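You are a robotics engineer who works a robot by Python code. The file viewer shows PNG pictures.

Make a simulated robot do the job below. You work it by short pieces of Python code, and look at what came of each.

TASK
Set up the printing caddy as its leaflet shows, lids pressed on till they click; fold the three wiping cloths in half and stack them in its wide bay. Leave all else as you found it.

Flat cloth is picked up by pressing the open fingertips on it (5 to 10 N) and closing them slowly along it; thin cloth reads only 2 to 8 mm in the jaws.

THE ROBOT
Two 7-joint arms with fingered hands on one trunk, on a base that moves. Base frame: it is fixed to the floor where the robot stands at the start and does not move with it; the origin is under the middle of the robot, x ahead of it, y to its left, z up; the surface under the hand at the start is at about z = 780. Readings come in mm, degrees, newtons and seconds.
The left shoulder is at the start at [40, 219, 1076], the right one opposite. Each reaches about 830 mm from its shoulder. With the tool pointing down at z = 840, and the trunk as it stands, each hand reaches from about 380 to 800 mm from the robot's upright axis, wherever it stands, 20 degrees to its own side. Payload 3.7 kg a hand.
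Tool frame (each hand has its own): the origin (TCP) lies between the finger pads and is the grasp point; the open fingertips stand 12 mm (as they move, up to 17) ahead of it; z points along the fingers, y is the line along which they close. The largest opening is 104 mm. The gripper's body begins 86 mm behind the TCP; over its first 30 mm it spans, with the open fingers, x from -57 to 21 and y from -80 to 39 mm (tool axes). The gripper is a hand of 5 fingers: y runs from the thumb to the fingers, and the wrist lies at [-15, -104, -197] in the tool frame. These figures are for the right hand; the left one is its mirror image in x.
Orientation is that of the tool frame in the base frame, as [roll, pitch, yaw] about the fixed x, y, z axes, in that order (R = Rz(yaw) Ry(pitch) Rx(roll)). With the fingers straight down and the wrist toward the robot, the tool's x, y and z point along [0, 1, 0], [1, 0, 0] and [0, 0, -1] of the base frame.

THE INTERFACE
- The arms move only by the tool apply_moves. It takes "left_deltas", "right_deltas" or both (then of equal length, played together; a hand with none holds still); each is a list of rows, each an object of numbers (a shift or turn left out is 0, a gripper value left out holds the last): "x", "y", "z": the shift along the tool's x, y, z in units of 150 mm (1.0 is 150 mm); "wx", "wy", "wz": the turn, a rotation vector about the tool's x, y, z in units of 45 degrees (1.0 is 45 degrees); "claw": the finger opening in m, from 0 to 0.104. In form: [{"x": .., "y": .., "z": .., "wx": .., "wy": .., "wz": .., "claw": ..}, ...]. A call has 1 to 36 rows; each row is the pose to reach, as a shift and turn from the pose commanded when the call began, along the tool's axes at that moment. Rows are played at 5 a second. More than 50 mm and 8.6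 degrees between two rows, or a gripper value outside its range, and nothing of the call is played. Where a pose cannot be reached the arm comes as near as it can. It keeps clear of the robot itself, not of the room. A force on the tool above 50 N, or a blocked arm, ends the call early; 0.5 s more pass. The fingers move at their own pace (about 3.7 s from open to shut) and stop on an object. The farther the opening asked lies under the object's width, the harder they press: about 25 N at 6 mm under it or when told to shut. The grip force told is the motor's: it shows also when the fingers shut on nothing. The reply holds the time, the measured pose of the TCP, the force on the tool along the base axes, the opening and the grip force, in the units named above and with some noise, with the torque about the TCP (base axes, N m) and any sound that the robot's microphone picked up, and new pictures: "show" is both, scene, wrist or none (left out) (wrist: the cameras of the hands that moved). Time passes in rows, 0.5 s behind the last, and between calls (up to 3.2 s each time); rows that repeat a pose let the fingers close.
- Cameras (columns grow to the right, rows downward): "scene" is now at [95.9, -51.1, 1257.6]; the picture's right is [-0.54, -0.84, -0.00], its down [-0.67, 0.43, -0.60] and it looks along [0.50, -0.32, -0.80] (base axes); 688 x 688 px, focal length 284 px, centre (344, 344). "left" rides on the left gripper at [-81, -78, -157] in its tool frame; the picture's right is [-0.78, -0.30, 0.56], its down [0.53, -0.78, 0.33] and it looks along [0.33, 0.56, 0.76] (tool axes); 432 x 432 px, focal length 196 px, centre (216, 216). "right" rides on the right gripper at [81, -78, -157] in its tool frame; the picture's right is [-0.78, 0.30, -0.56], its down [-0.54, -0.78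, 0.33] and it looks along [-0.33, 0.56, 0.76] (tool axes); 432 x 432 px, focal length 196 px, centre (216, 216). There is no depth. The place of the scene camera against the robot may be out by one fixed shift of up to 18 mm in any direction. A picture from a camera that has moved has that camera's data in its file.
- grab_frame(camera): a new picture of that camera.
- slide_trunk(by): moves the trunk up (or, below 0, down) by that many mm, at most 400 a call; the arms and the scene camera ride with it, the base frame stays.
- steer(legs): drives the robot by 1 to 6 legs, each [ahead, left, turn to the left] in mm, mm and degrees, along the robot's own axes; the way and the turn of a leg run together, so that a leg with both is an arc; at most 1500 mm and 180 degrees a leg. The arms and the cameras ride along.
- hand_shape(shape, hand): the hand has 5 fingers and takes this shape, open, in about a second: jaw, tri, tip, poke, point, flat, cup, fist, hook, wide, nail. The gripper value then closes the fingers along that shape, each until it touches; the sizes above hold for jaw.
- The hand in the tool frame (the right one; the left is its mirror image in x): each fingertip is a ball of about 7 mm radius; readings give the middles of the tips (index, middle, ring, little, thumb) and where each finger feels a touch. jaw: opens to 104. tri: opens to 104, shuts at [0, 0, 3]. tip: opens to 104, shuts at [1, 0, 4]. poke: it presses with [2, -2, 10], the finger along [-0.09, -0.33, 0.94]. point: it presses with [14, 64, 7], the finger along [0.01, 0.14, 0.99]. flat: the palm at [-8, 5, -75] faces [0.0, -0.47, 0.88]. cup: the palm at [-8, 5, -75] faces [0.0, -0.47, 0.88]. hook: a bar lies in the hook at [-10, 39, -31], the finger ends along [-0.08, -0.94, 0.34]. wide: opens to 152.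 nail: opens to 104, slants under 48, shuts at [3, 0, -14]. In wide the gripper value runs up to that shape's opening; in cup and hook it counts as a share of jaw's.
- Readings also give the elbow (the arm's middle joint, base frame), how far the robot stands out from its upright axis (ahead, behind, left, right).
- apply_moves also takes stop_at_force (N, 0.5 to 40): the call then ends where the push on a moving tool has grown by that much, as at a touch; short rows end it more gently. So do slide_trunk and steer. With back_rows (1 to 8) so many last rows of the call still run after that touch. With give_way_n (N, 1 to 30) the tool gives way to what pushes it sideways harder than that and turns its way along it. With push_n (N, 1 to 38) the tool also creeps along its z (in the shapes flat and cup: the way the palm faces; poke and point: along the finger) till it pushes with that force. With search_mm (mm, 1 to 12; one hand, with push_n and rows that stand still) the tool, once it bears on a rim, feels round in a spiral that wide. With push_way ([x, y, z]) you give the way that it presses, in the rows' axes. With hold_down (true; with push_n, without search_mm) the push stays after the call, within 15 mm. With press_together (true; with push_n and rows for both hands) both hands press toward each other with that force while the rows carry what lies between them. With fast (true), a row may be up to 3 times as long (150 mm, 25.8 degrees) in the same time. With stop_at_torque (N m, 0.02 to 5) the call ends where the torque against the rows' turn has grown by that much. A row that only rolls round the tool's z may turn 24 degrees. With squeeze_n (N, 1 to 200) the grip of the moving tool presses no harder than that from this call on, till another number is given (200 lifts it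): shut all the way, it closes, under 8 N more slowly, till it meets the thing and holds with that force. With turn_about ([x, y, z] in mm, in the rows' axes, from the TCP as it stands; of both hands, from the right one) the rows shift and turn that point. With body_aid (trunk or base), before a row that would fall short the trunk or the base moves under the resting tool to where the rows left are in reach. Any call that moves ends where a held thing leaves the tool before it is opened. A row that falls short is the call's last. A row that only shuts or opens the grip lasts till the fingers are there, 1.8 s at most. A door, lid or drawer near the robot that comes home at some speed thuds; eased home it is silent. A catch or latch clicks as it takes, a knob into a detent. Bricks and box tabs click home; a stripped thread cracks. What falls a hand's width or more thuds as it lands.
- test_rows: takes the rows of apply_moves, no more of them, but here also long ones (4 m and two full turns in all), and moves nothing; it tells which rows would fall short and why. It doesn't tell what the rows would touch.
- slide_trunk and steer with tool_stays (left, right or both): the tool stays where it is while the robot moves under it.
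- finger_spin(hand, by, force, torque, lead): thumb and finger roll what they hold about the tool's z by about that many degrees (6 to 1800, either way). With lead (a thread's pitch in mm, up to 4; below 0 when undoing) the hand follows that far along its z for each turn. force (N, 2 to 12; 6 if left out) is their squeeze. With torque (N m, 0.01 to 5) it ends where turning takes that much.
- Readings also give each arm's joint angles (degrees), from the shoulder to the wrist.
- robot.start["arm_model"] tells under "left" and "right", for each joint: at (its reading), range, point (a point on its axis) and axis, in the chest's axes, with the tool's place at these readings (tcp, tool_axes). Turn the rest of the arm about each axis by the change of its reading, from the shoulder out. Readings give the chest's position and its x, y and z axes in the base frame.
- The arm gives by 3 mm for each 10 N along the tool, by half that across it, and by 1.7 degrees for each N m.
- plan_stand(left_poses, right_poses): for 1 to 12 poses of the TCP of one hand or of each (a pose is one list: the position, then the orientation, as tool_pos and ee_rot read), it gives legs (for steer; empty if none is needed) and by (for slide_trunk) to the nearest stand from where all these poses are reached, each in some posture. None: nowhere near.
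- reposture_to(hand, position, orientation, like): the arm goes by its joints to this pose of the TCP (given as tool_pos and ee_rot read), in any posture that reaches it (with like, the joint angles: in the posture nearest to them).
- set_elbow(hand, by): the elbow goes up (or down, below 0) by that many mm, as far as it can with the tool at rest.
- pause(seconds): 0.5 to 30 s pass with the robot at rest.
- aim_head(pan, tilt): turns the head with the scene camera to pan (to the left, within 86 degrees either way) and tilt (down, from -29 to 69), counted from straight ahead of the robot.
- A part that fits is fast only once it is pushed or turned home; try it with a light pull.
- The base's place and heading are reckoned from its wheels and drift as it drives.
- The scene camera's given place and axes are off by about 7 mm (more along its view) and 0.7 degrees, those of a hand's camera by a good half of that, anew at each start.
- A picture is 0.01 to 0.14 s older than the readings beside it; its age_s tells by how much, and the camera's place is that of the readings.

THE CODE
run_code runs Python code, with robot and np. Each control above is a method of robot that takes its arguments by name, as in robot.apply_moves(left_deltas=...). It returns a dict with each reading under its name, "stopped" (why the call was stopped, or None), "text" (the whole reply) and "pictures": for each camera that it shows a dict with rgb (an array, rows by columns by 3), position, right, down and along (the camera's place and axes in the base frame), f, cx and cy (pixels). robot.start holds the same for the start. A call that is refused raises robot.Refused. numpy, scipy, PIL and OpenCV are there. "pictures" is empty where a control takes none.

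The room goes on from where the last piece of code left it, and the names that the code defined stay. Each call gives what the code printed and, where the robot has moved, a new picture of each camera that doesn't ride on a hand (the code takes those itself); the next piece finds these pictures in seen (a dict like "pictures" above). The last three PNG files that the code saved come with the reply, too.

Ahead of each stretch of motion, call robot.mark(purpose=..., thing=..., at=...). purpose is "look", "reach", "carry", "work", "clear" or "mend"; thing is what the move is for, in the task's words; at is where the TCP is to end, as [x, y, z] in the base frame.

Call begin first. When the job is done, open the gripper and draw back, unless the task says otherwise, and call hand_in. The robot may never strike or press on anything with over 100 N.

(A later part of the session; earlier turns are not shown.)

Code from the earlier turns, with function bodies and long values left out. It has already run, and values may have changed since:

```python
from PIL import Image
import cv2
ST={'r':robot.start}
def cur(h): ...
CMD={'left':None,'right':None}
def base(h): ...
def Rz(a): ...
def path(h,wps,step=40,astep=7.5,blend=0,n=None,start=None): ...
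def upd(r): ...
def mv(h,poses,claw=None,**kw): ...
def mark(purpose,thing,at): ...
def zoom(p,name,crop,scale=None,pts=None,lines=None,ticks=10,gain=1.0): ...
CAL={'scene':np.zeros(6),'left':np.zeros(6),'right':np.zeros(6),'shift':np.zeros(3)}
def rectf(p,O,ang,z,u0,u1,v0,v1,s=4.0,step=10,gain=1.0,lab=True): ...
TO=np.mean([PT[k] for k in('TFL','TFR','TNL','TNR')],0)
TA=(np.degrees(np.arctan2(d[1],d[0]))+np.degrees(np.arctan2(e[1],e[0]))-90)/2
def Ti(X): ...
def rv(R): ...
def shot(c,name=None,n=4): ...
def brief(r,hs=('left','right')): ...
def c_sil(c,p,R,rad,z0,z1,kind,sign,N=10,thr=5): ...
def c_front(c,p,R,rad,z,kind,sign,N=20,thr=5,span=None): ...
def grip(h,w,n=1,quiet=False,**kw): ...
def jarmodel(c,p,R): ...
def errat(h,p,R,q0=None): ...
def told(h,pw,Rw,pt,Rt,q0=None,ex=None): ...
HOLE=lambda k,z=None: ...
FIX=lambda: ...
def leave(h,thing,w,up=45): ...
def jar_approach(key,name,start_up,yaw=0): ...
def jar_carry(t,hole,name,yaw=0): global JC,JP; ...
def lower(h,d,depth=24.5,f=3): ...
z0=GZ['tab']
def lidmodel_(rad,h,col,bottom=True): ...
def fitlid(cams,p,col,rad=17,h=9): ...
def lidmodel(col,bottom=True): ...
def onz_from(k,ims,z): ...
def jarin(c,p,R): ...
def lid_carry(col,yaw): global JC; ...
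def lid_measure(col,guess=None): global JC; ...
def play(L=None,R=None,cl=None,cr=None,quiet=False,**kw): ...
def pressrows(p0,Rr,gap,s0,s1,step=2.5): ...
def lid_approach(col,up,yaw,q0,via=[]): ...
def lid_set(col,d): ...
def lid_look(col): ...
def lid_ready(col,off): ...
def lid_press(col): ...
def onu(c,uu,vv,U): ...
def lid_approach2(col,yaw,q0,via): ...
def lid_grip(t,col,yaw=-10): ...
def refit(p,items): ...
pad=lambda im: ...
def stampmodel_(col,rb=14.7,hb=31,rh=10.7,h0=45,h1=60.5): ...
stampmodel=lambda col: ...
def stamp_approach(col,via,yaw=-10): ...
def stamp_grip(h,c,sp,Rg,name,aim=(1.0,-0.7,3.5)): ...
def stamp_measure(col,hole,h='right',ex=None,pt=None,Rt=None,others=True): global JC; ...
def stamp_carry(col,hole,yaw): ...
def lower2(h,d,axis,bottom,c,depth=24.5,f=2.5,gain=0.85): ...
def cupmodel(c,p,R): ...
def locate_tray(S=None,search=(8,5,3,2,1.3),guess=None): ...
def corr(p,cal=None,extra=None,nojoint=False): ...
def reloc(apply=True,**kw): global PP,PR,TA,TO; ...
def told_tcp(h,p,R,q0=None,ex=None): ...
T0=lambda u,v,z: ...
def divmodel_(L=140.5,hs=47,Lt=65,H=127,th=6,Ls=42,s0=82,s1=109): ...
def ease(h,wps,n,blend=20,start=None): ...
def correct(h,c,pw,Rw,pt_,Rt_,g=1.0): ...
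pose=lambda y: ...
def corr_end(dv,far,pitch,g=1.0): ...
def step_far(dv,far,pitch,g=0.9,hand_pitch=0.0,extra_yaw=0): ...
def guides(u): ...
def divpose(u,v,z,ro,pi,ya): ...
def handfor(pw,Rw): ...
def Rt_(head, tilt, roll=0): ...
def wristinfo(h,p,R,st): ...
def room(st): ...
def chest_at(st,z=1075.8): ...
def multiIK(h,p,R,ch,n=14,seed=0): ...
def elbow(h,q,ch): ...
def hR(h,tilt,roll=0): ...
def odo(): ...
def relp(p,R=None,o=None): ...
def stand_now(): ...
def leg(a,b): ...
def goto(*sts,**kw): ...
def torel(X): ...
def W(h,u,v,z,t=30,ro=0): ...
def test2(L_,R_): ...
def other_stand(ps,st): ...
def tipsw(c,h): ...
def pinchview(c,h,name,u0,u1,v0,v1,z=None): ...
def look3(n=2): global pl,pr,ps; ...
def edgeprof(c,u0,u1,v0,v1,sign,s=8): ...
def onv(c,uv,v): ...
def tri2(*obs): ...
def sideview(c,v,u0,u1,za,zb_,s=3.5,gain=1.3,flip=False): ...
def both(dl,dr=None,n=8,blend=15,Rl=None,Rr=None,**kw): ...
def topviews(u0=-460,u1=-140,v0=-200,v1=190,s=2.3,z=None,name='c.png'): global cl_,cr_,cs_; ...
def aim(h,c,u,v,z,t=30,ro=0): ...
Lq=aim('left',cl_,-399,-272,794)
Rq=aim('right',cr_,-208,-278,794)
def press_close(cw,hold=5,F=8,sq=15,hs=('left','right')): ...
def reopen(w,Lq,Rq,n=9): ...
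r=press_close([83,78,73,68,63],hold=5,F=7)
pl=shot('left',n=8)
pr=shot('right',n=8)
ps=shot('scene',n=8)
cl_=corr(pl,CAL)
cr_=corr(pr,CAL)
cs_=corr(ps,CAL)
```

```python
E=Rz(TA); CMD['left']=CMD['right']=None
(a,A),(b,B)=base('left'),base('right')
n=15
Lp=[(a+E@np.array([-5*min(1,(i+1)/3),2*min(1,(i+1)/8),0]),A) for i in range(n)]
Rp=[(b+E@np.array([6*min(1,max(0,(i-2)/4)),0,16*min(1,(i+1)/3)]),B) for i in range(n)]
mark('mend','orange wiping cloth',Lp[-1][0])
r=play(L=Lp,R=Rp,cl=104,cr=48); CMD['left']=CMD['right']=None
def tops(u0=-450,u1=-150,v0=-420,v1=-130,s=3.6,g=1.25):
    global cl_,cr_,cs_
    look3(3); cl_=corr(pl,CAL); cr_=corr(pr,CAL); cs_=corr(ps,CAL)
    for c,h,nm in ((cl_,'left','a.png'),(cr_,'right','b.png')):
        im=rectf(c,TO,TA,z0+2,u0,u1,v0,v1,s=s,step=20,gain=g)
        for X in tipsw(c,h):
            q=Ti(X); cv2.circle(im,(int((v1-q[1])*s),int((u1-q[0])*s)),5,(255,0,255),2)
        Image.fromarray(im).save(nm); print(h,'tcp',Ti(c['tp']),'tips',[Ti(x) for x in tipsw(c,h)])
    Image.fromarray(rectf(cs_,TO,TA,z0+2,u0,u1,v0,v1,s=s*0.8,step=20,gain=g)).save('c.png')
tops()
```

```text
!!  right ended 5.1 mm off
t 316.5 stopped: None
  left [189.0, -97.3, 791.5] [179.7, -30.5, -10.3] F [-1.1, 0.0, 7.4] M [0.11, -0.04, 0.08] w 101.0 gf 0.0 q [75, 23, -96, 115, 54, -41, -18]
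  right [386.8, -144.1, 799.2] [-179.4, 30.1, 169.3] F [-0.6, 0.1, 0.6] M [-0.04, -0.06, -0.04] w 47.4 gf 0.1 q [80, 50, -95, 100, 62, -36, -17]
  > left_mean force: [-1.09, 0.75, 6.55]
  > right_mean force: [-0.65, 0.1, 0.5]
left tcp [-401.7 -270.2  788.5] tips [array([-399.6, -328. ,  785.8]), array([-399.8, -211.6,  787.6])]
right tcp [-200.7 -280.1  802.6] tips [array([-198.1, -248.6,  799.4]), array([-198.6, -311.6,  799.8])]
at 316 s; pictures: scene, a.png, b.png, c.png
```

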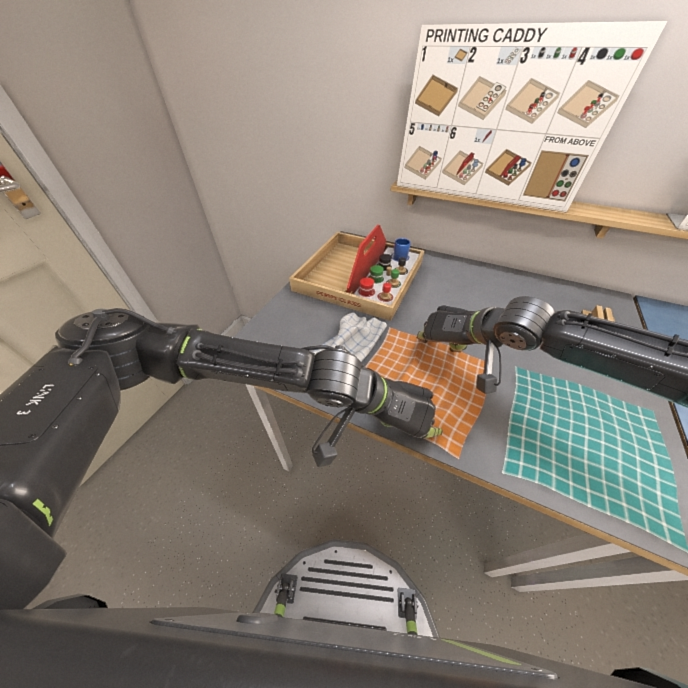

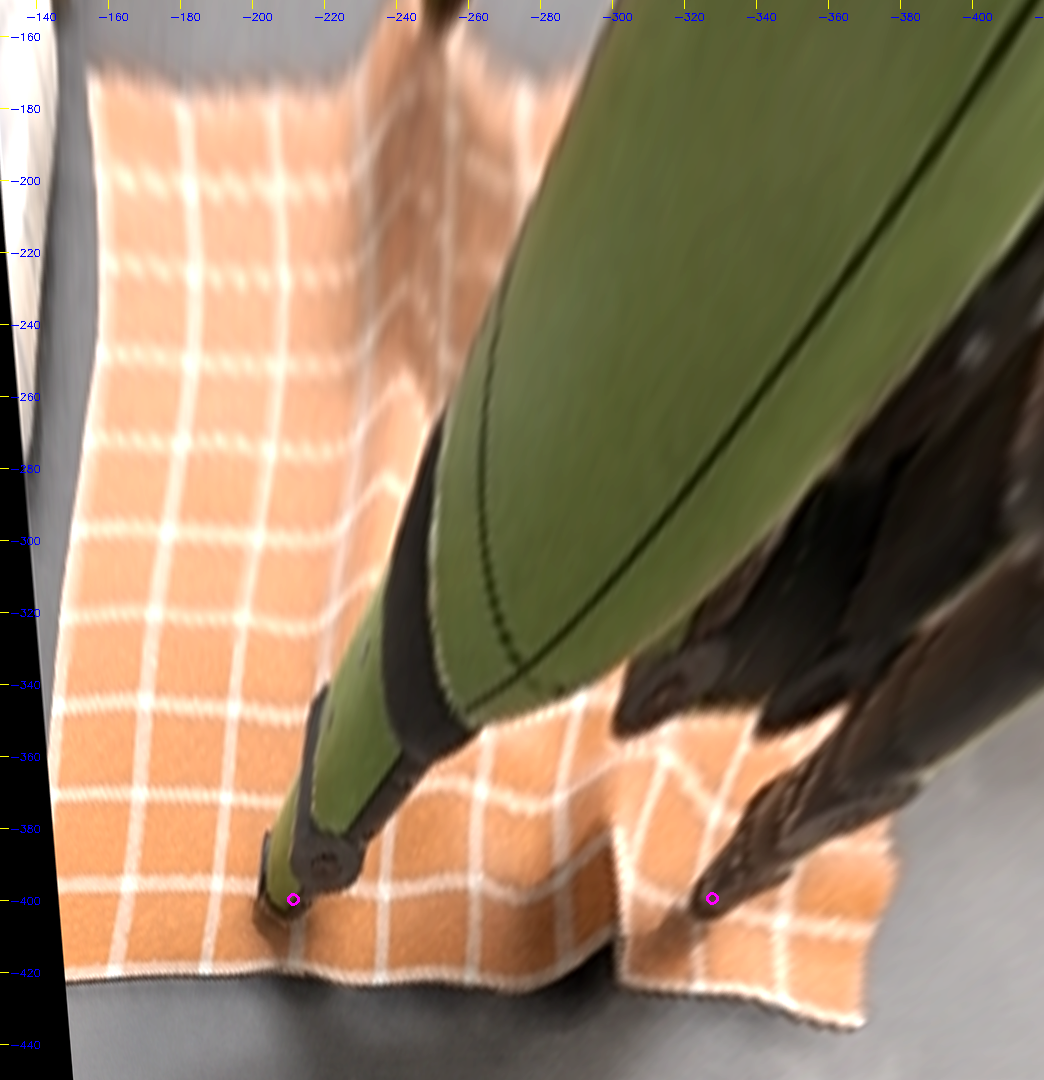

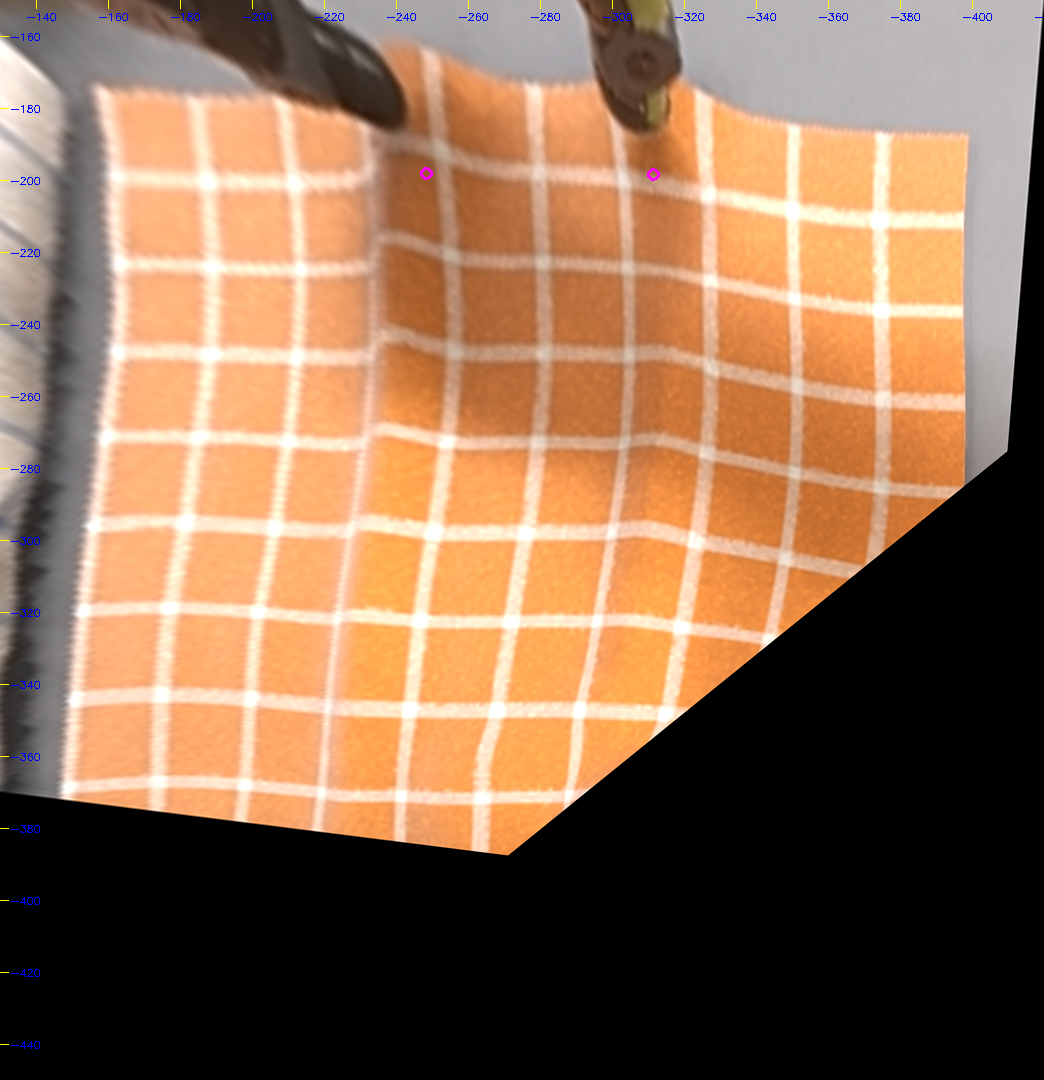

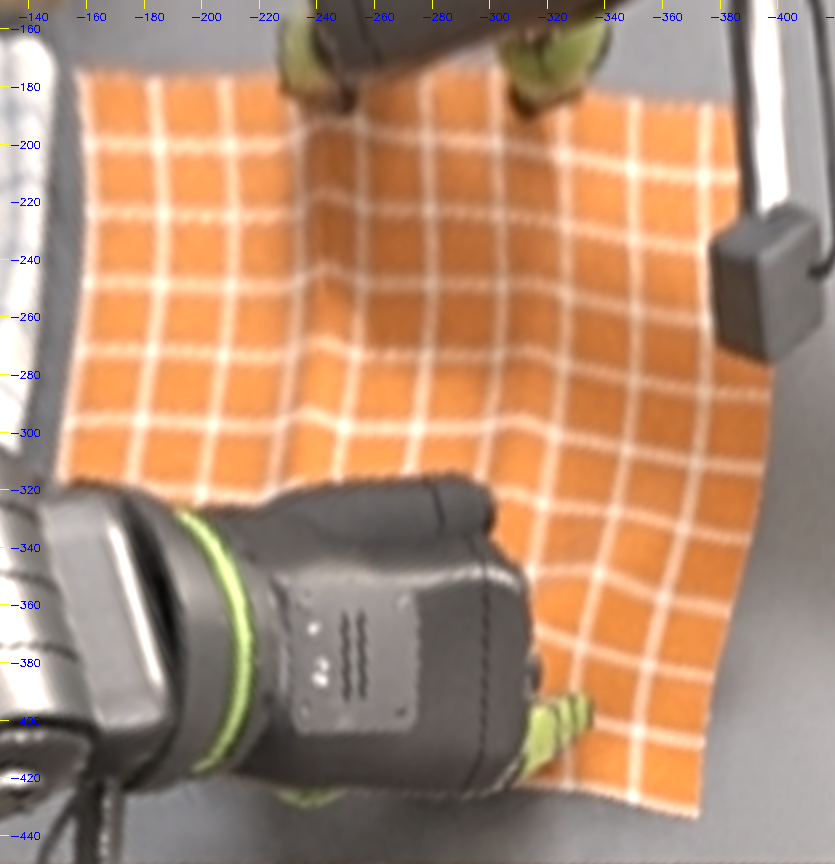

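```python
Rq=aim('right',cr_,-204,-278.5,794)
mark('work','orange wiping cloth',Rq[0])
r=mv('right',path('right',[Rq],n=2),quiet=True)
r=press_close([40,32,24,16],hold=5,F=6,sq=8,hs=('right',))
tops(u0=-330,u1=-150,s=4)
zoom(pr,'a.png',(130,150,270,340),scale=5,gain=1.3)
```

```text
t 320.7 stopped: stopped in row 9 (right hand): the held thing left the tool; the commanded pose is now the measured one
  right [386.5, -140.5, 787.6] [179.7, 30.0, 169.2] F [-0.5, 0.1, 0.7] M [-0.02, -0.06, -0.02] w 16.8 gf 8.4 q [78, 50, -95, 99, 60, -34, -17]
  > right_mean force: [-1.3, 0.52, 4.4]
  > right_touch: [[2.7, 5.5, 6.2], -, -, -, -]
right [2.0, 6.9, 0.3] [1.0, -6.7, -0.3]
left tcp [-401.6 -269.7  789.2] tips [array([-401.5, -327.3,  786.7]), array([-402.5, -213.7,  787.4])]
right tcp [-202.  -275.8  792.8] tips [array([-203.7, -268.9,  791.6]), array([-203. , -282.5,  792.5])]
a.png origin 130 150 scale 5
at 327 s; pictures: scene, b.png, c.png, a.png
```

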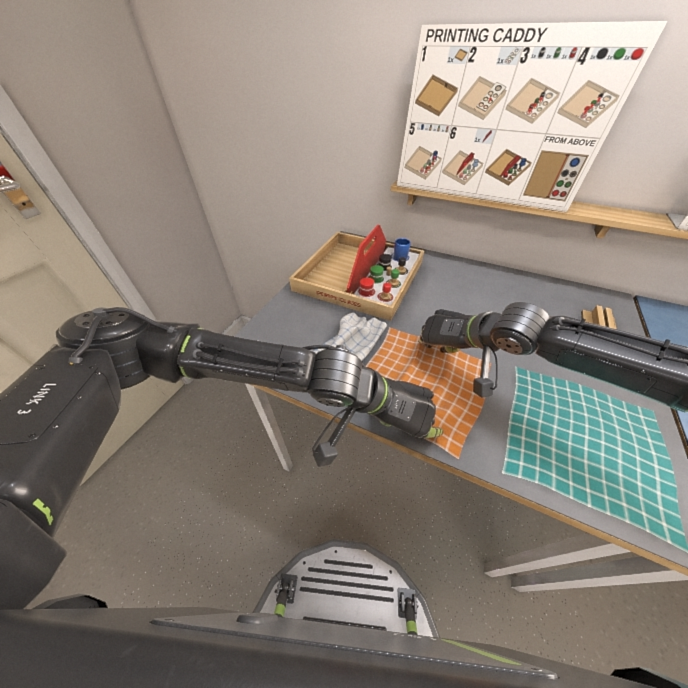

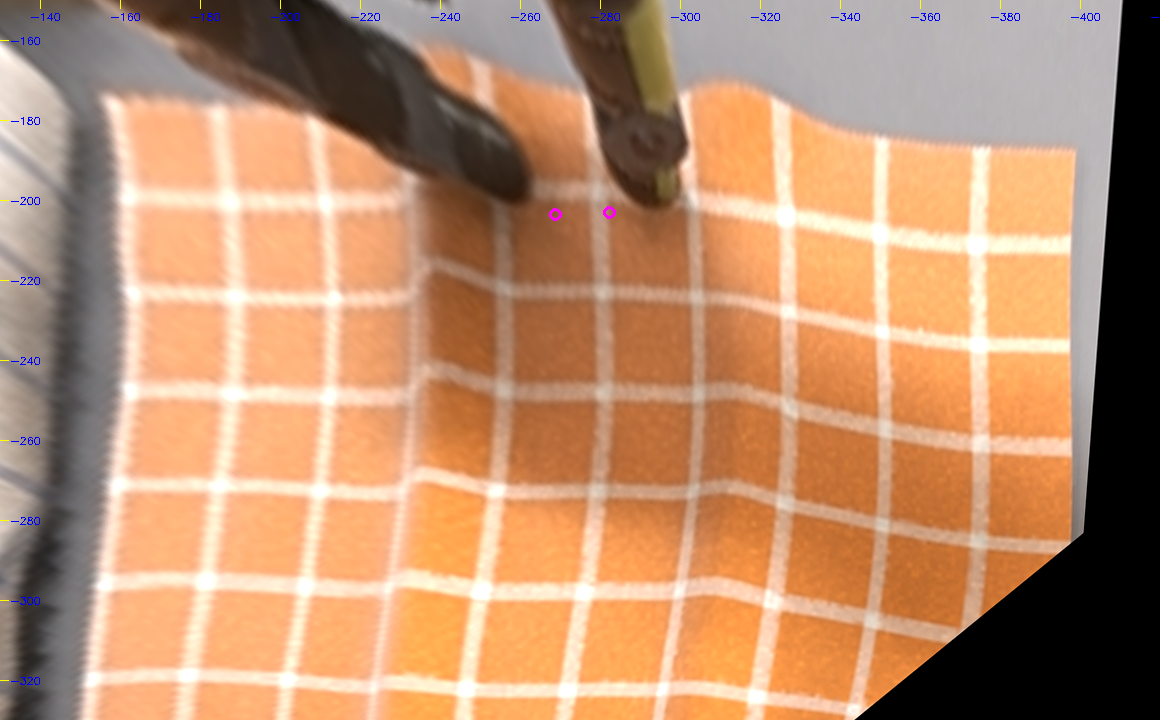

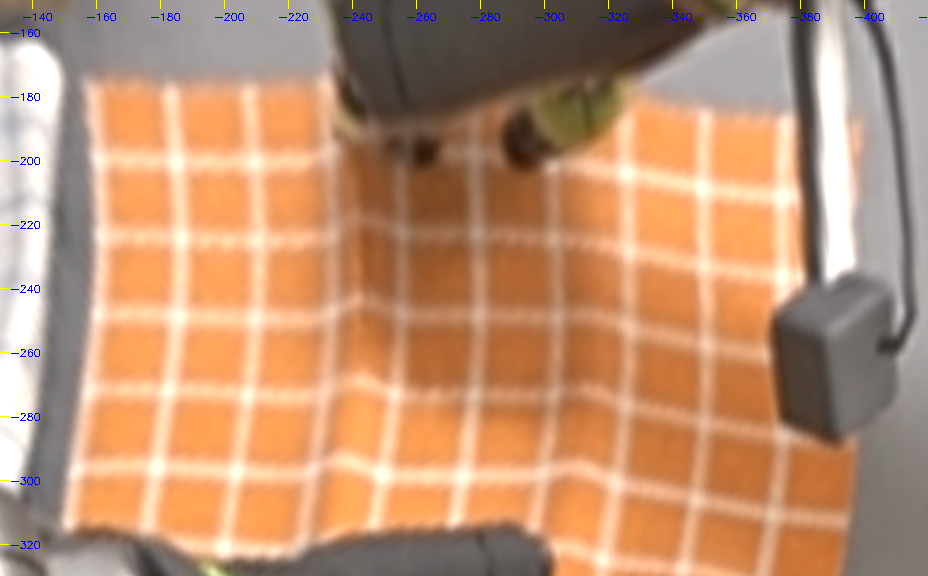

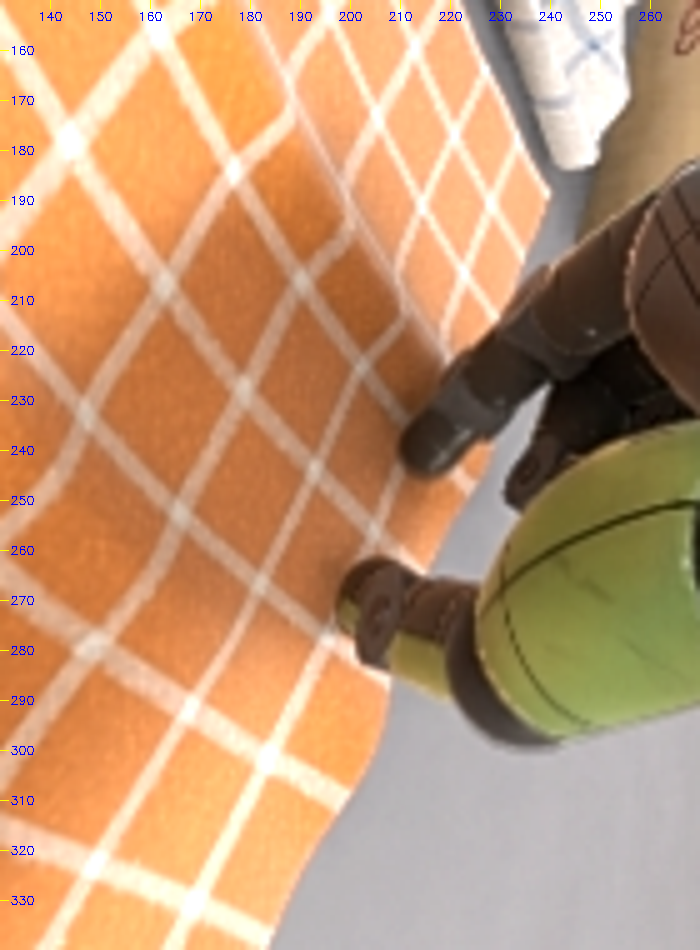

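```python
def sync():
    CMD['left']=CMD['right']=None
def TP(h,u,v,z,t=30,ro=0,q0=None): return told_tcp(h,*W(h,u,v,z,t,ro),q0=q0)
sync()
vc=-274
Lq=TP('left',-316,vc+24+58+2,794); Rq=TP('right',-292,vc-24-58-1,794)
(a,A),(b,B)=base('left'),base('right')
up=np.array([0,0,26.])
Lp=ease('left',[(a+up,A),(Lq[0]+up*0.8,Lq[1]),Lq],14,blend=12); Rp=ease('right',[(b+up*0.8,B),(Rq[0]+up*0.8,Rq[1]),Rq],14,blend=12)
# the left hand is commanded about 5 mm below where it stands (it presses): allow for that
Lp=[(p+[0,0,5*min(1,(i+1)/3)],R) for i,(p,R) in enumerate(Lp)]
test2(Lp,Rp)
mark('reach','orange wiping cloth',Rq[0])
r=play(L=Lp,R=Rp,cl=104,cr=104); sync()
tops()
```

```text
every row is in reach
left fingertips at the last pose, as now bent (base frame): [[277.0, -92.0, 799.0], [272.0, -27.0, 846.0], [281.0, -26.0, 862.0], [288.0, -26.0, 873.0], [296.0, 21.0, 799.0]]
right fingertips at the last pose, as now bent (base frame): [[286.0, -190.0, 787.0], [265.0, -205.0, 836.0], [274.0, -209.0, 851.0], [281.0, -212.0, 863.0], [280.0, -220.0, 788.0]]
t 332.5 stopped: None
  left [286.8, -33.9, 801.2] [180.0, -30.4, -10.4] F [0.0, 0.1, 0.4] M [0.01, 0.0, 0.01] w 94.1 gf 0.0 q [80, 27, -95, 97, 86, -35, -54]
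  right [281.6, -203.6, 790.4] [-180.0, 30.1, 169.4] F [-0.5, 0.1, 0.4] M [-0.01, -0.06, -0.02] w 93.6 gf 0.0 q [72, 70, -93, 124, 48, -36, -8]
left tcp [-316.9 -189.7  797.8] tips [array([-316.4, -248.4,  796.3]), array([-316.2, -130.2,  795.8])]
right tcp [-293.2 -357.6  793.9] tips [array([-290.8, -303. ,  789.6]), array([-291.8, -417.1,  793.3])]
at 339 s; pictures: scene, a.png, b.png, c.png
```

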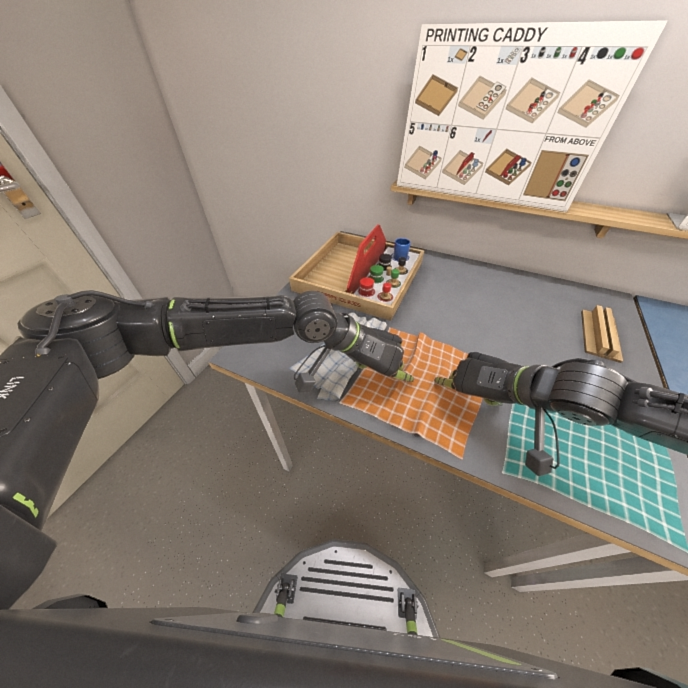

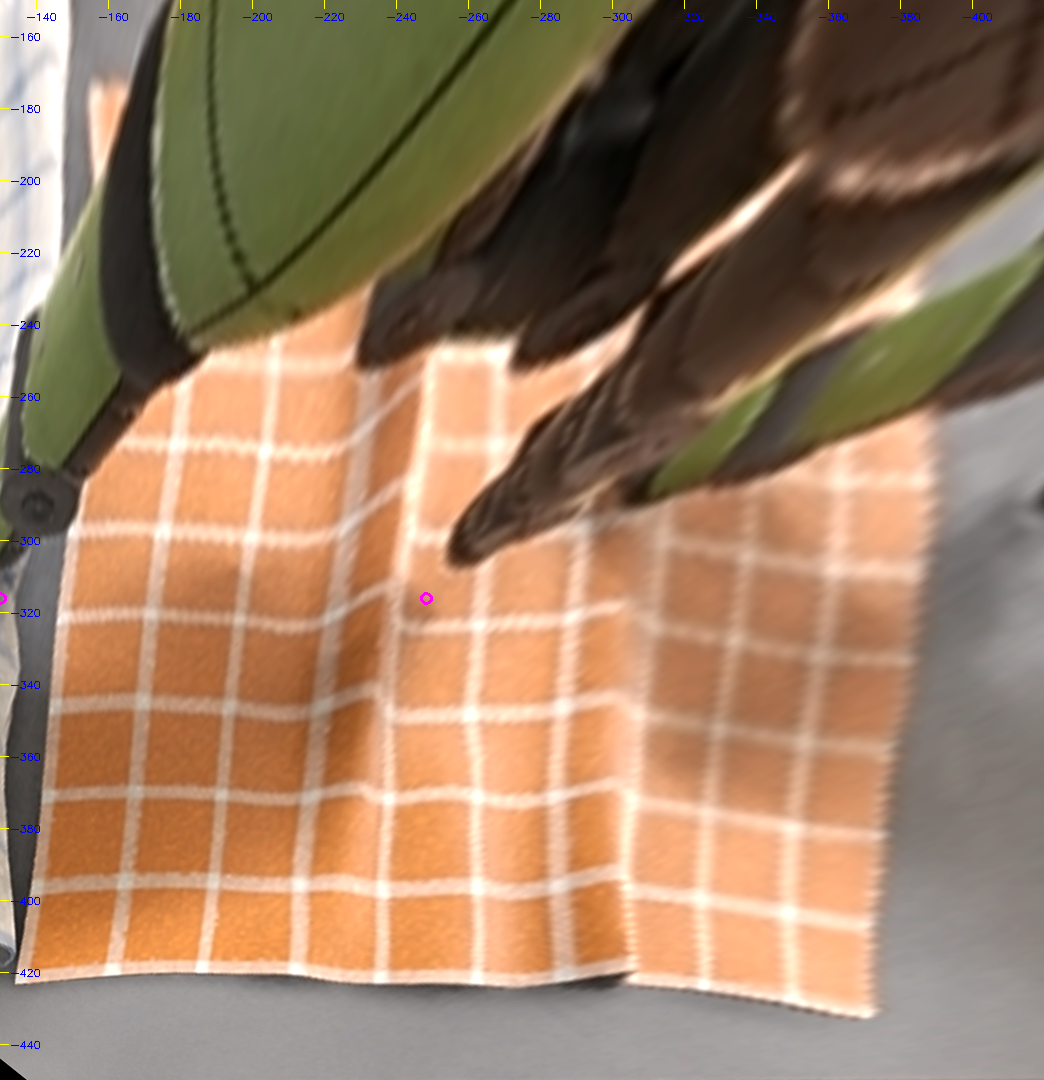

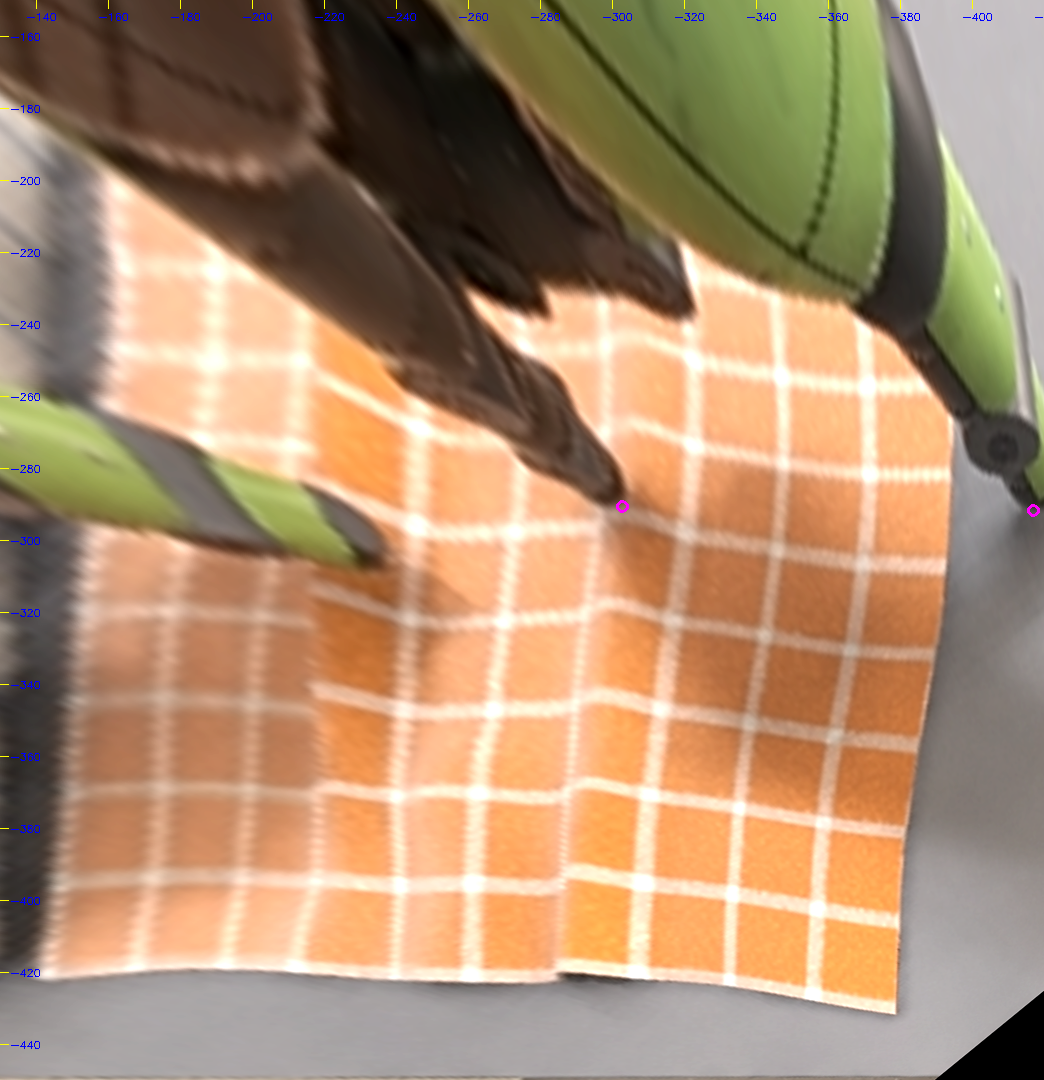

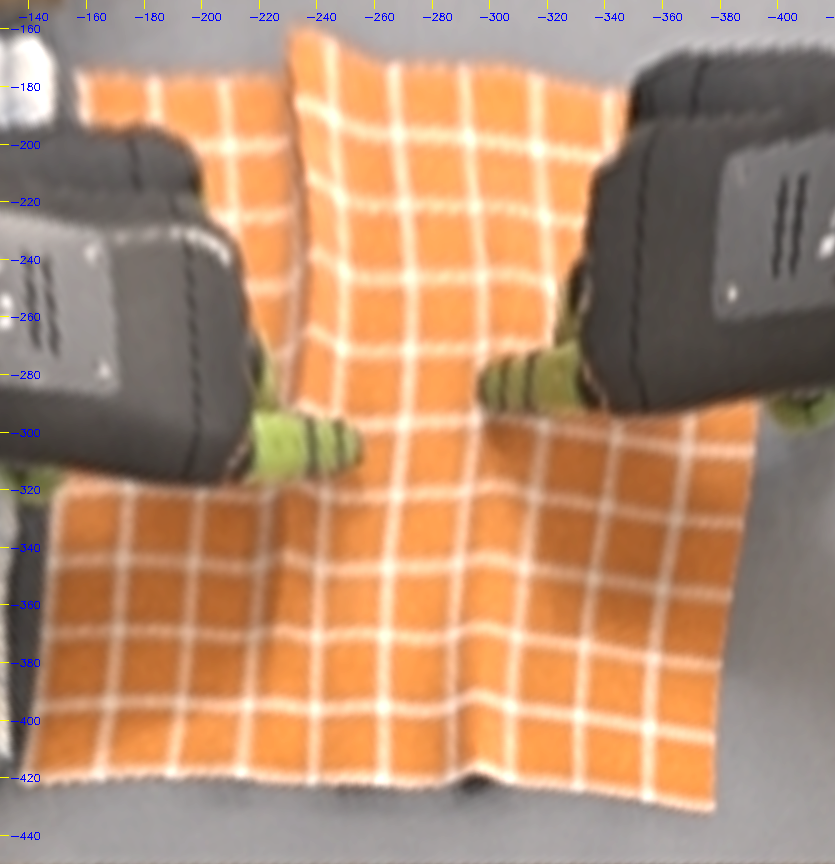

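```python
E=Rz(TA); sync()
(a,A),(b,B)=base('left'),base('right')
r=play(L=[(a+E@[0,6,0],A),(a+E@[0,10,-4],A)],R=[(b+E@[0,3,3],B),(b+E@[0,5.5,0],B)],quiet=True)
(a,A),(b,B)=base('left'),base('right')
sh=[0]*5+list(np.linspace(0,28,8)[1:])+[28]
mark('work','orange wiping cloth',b+E@[0,28,-3])
r=play(L=[(a,A)]*len(sh),R=[(b+E@[0,s,0],B) for s in sh],push_n=8); sync()
tops()
```

```text
t 344.9 stopped: None
  left [293.5, -26.7, 792.1] [180.0, -30.7, -10.4] F [-1.6, 0.2, 7.7] M [0.07, -0.02, 0.06] w 88.6 gf 0.0 q [78, 28, -94, 95, 88, -35, -58]
  right [292.6, -173.0, 785.4] [-180.0, 30.3, 169.2] F [-0.8, -4.3, 8.9] M [-0.1, -0.08, -0.03] w 94.1 gf 0.0 q [71, 63, -92, 121, 44, -39, -4]
  > right_touch: [[3.3, 58.2, 8.7], -, -, -, [2.6, -64.5, 7.5]]
left tcp [-311.3 -181.2  789.1] tips [array([-309.5, -235.1,  786.8]), array([-311.3, -123.2,  787.5])]
right tcp [-287.6 -325.4  788.5] tips [array([-286.3, -267.6,  786.6]), array([-287.4, -383. ,  787.6])]
at 351 s; pictures: scene, a.png, b.png, c.png
```

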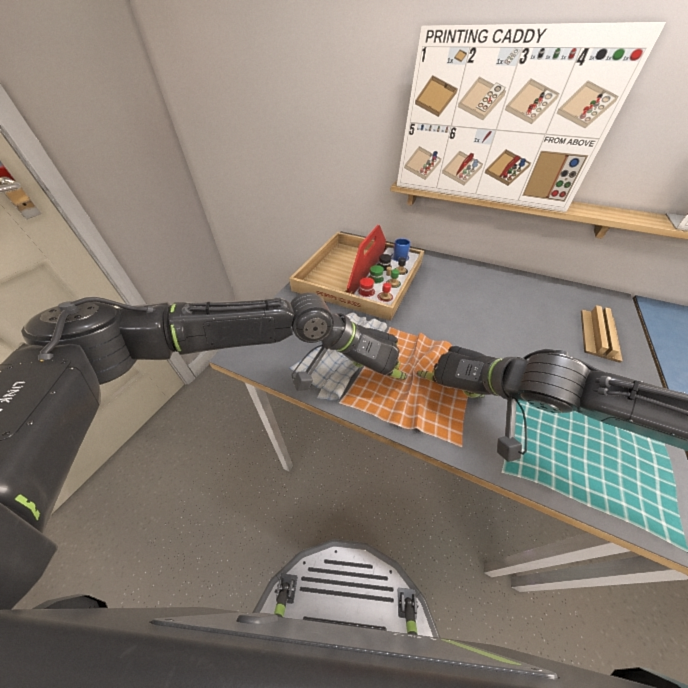

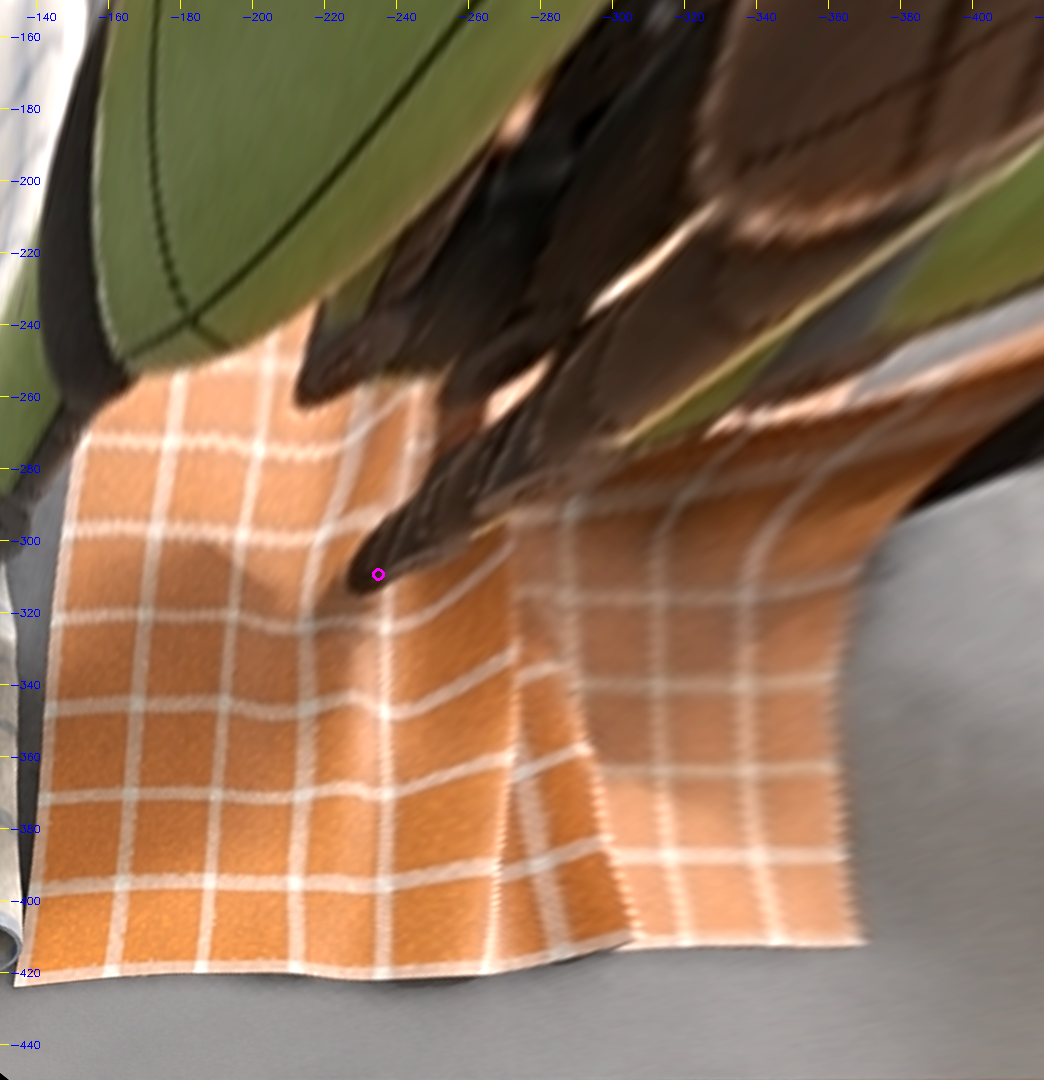

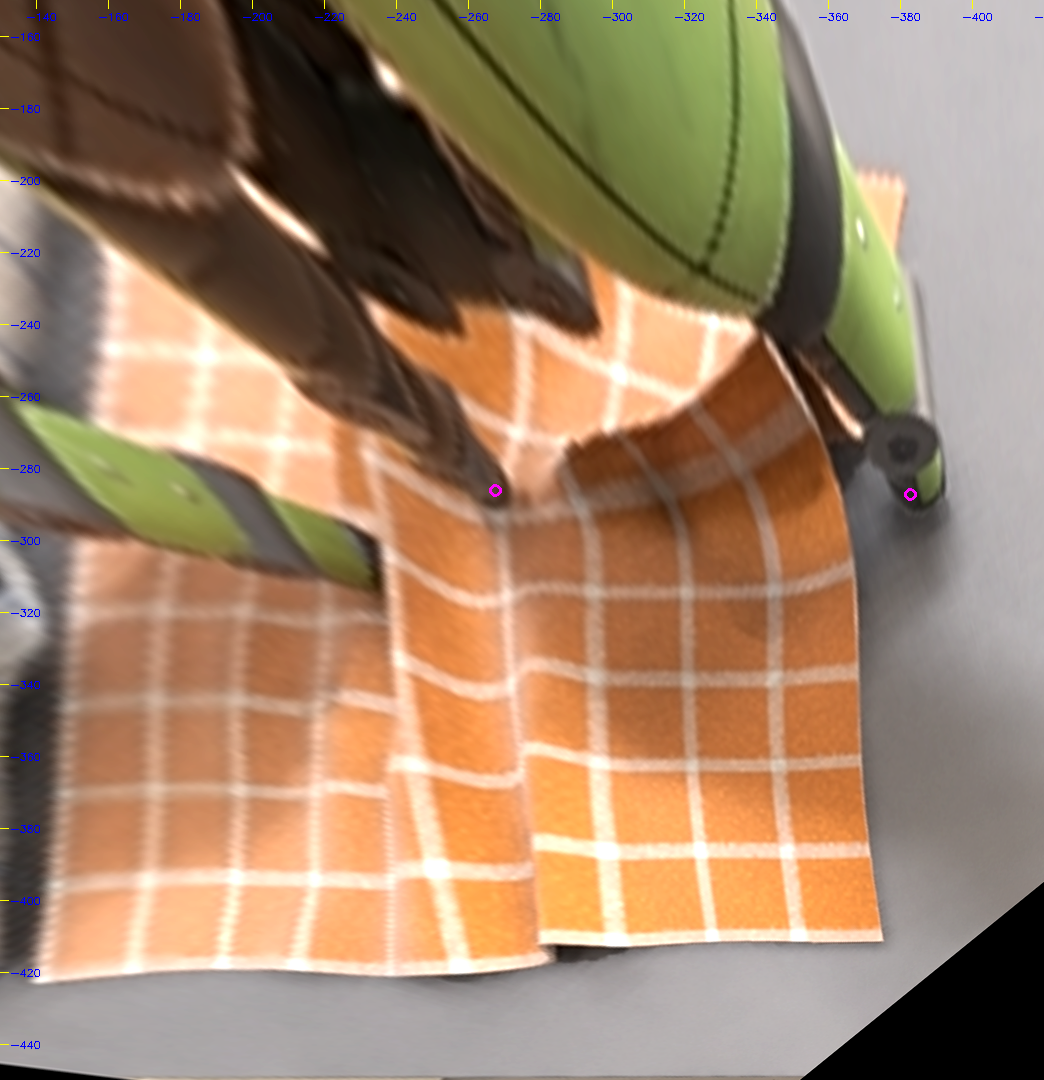

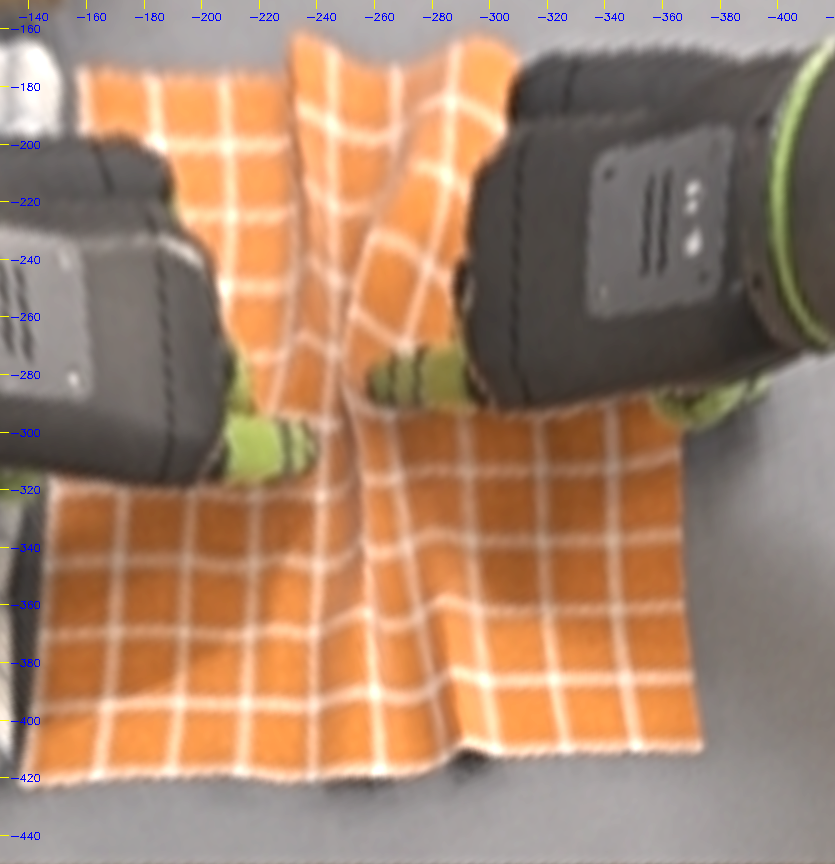

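```python
def press_offset(h):
    """how far the commanded pose lies beyond the measured one while pressing"""
    F=np.array(ST['r'][h+'_wrist_force']); return -np.array([0.3*F[0],0.3*F[1],0.66*F[2]]) if F[2]>2 else np.zeros(3)
def hop(Lq,Rq,n=10,up=24,blend=12,**kw):
    sync(); out=[]
    for h,q in (('left',Lq),('right',Rq)):
        a,A=base(h); off=press_offset(h); U=np.array([0,0,up*1.0])
        top=max(a[2],q[0][2])+up
        P_=ease(h,[(np.r_[a[:2],top],A),(np.r_[q[0][:2],top],q[1]),q],n,blend=blend)
        out.append([(p-off*min(1,(i+1)/2),R) for i,(p,R) in enumerate(P_)])
    return out
Lq=TP('left',-208,-183.5,793); Rq=TP('right',-196,-351,794)
Lp,Rp=hop(Lq,Rq,n=11,up=28)
Ln=TP('left',-408,-174,793); Rn=TP('right',-396,-343,794)
test2(Lp+[Ln],Rp+[Rn])
mark('reach','orange wiping cloth',Rq[0])
r=play(L=Lp,R=Rp,cl=104,cr=104,quiet=True); sync(); brief(r)
tops(u0=-350,u1=-140,s=3.6)
```

```text
IK residual 5.178101938372317
every row is in reach
left fingertips at the last pose, as now bent (base frame): [[193.0, -51.0, 788.0], [186.0, 7.0, 836.0], [196.0, 8.0, 852.0], [202.0, 8.0, 862.0], [210.0, 56.0, 789.0]]
right fingertips at the last pose, as now bent (base frame): [[194.0, -110.0, 786.0], [166.0, -170.0, 832.0], [176.0, -175.0, 847.0], [182.0, -177.0, 859.0], [172.0, -227.0, 786.0]]
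!!  left ended 6.1 mm off
!!  right ended 5.5 mm off
t 356.4 stopped: None
  left [395.2, -45.9, 795.3] [179.7, -29.9, -10.3] F [0.1, 0.0, 0.4] M [0.03, 0.02, 0.02] w 102.7 gf 0.0 q [76, 12, -85, 62, 104, -45, -82]
  right [377.0, -215.9, 790.8] [-179.4, 29.9, 169.4] F [-0.6, 0.1, 0.5] M [-0.04, -0.05, -0.03] w 92.3 gf 0.0 q [76, 61, -92, 103, 71, -32, -31]
left tcp [-208.2 -181.8  791.8] tips [array([-206.4, -238.7,  788.8]), array([-207.6, -122.8,  789.8])]
right tcp [-197.1 -351.6  794.9] tips [array([-196. , -293.4,  793.7]), array([-196. , -410.7,  794.1])]
at 363 s; pictures: scene, a.png, b.png, c.png
```

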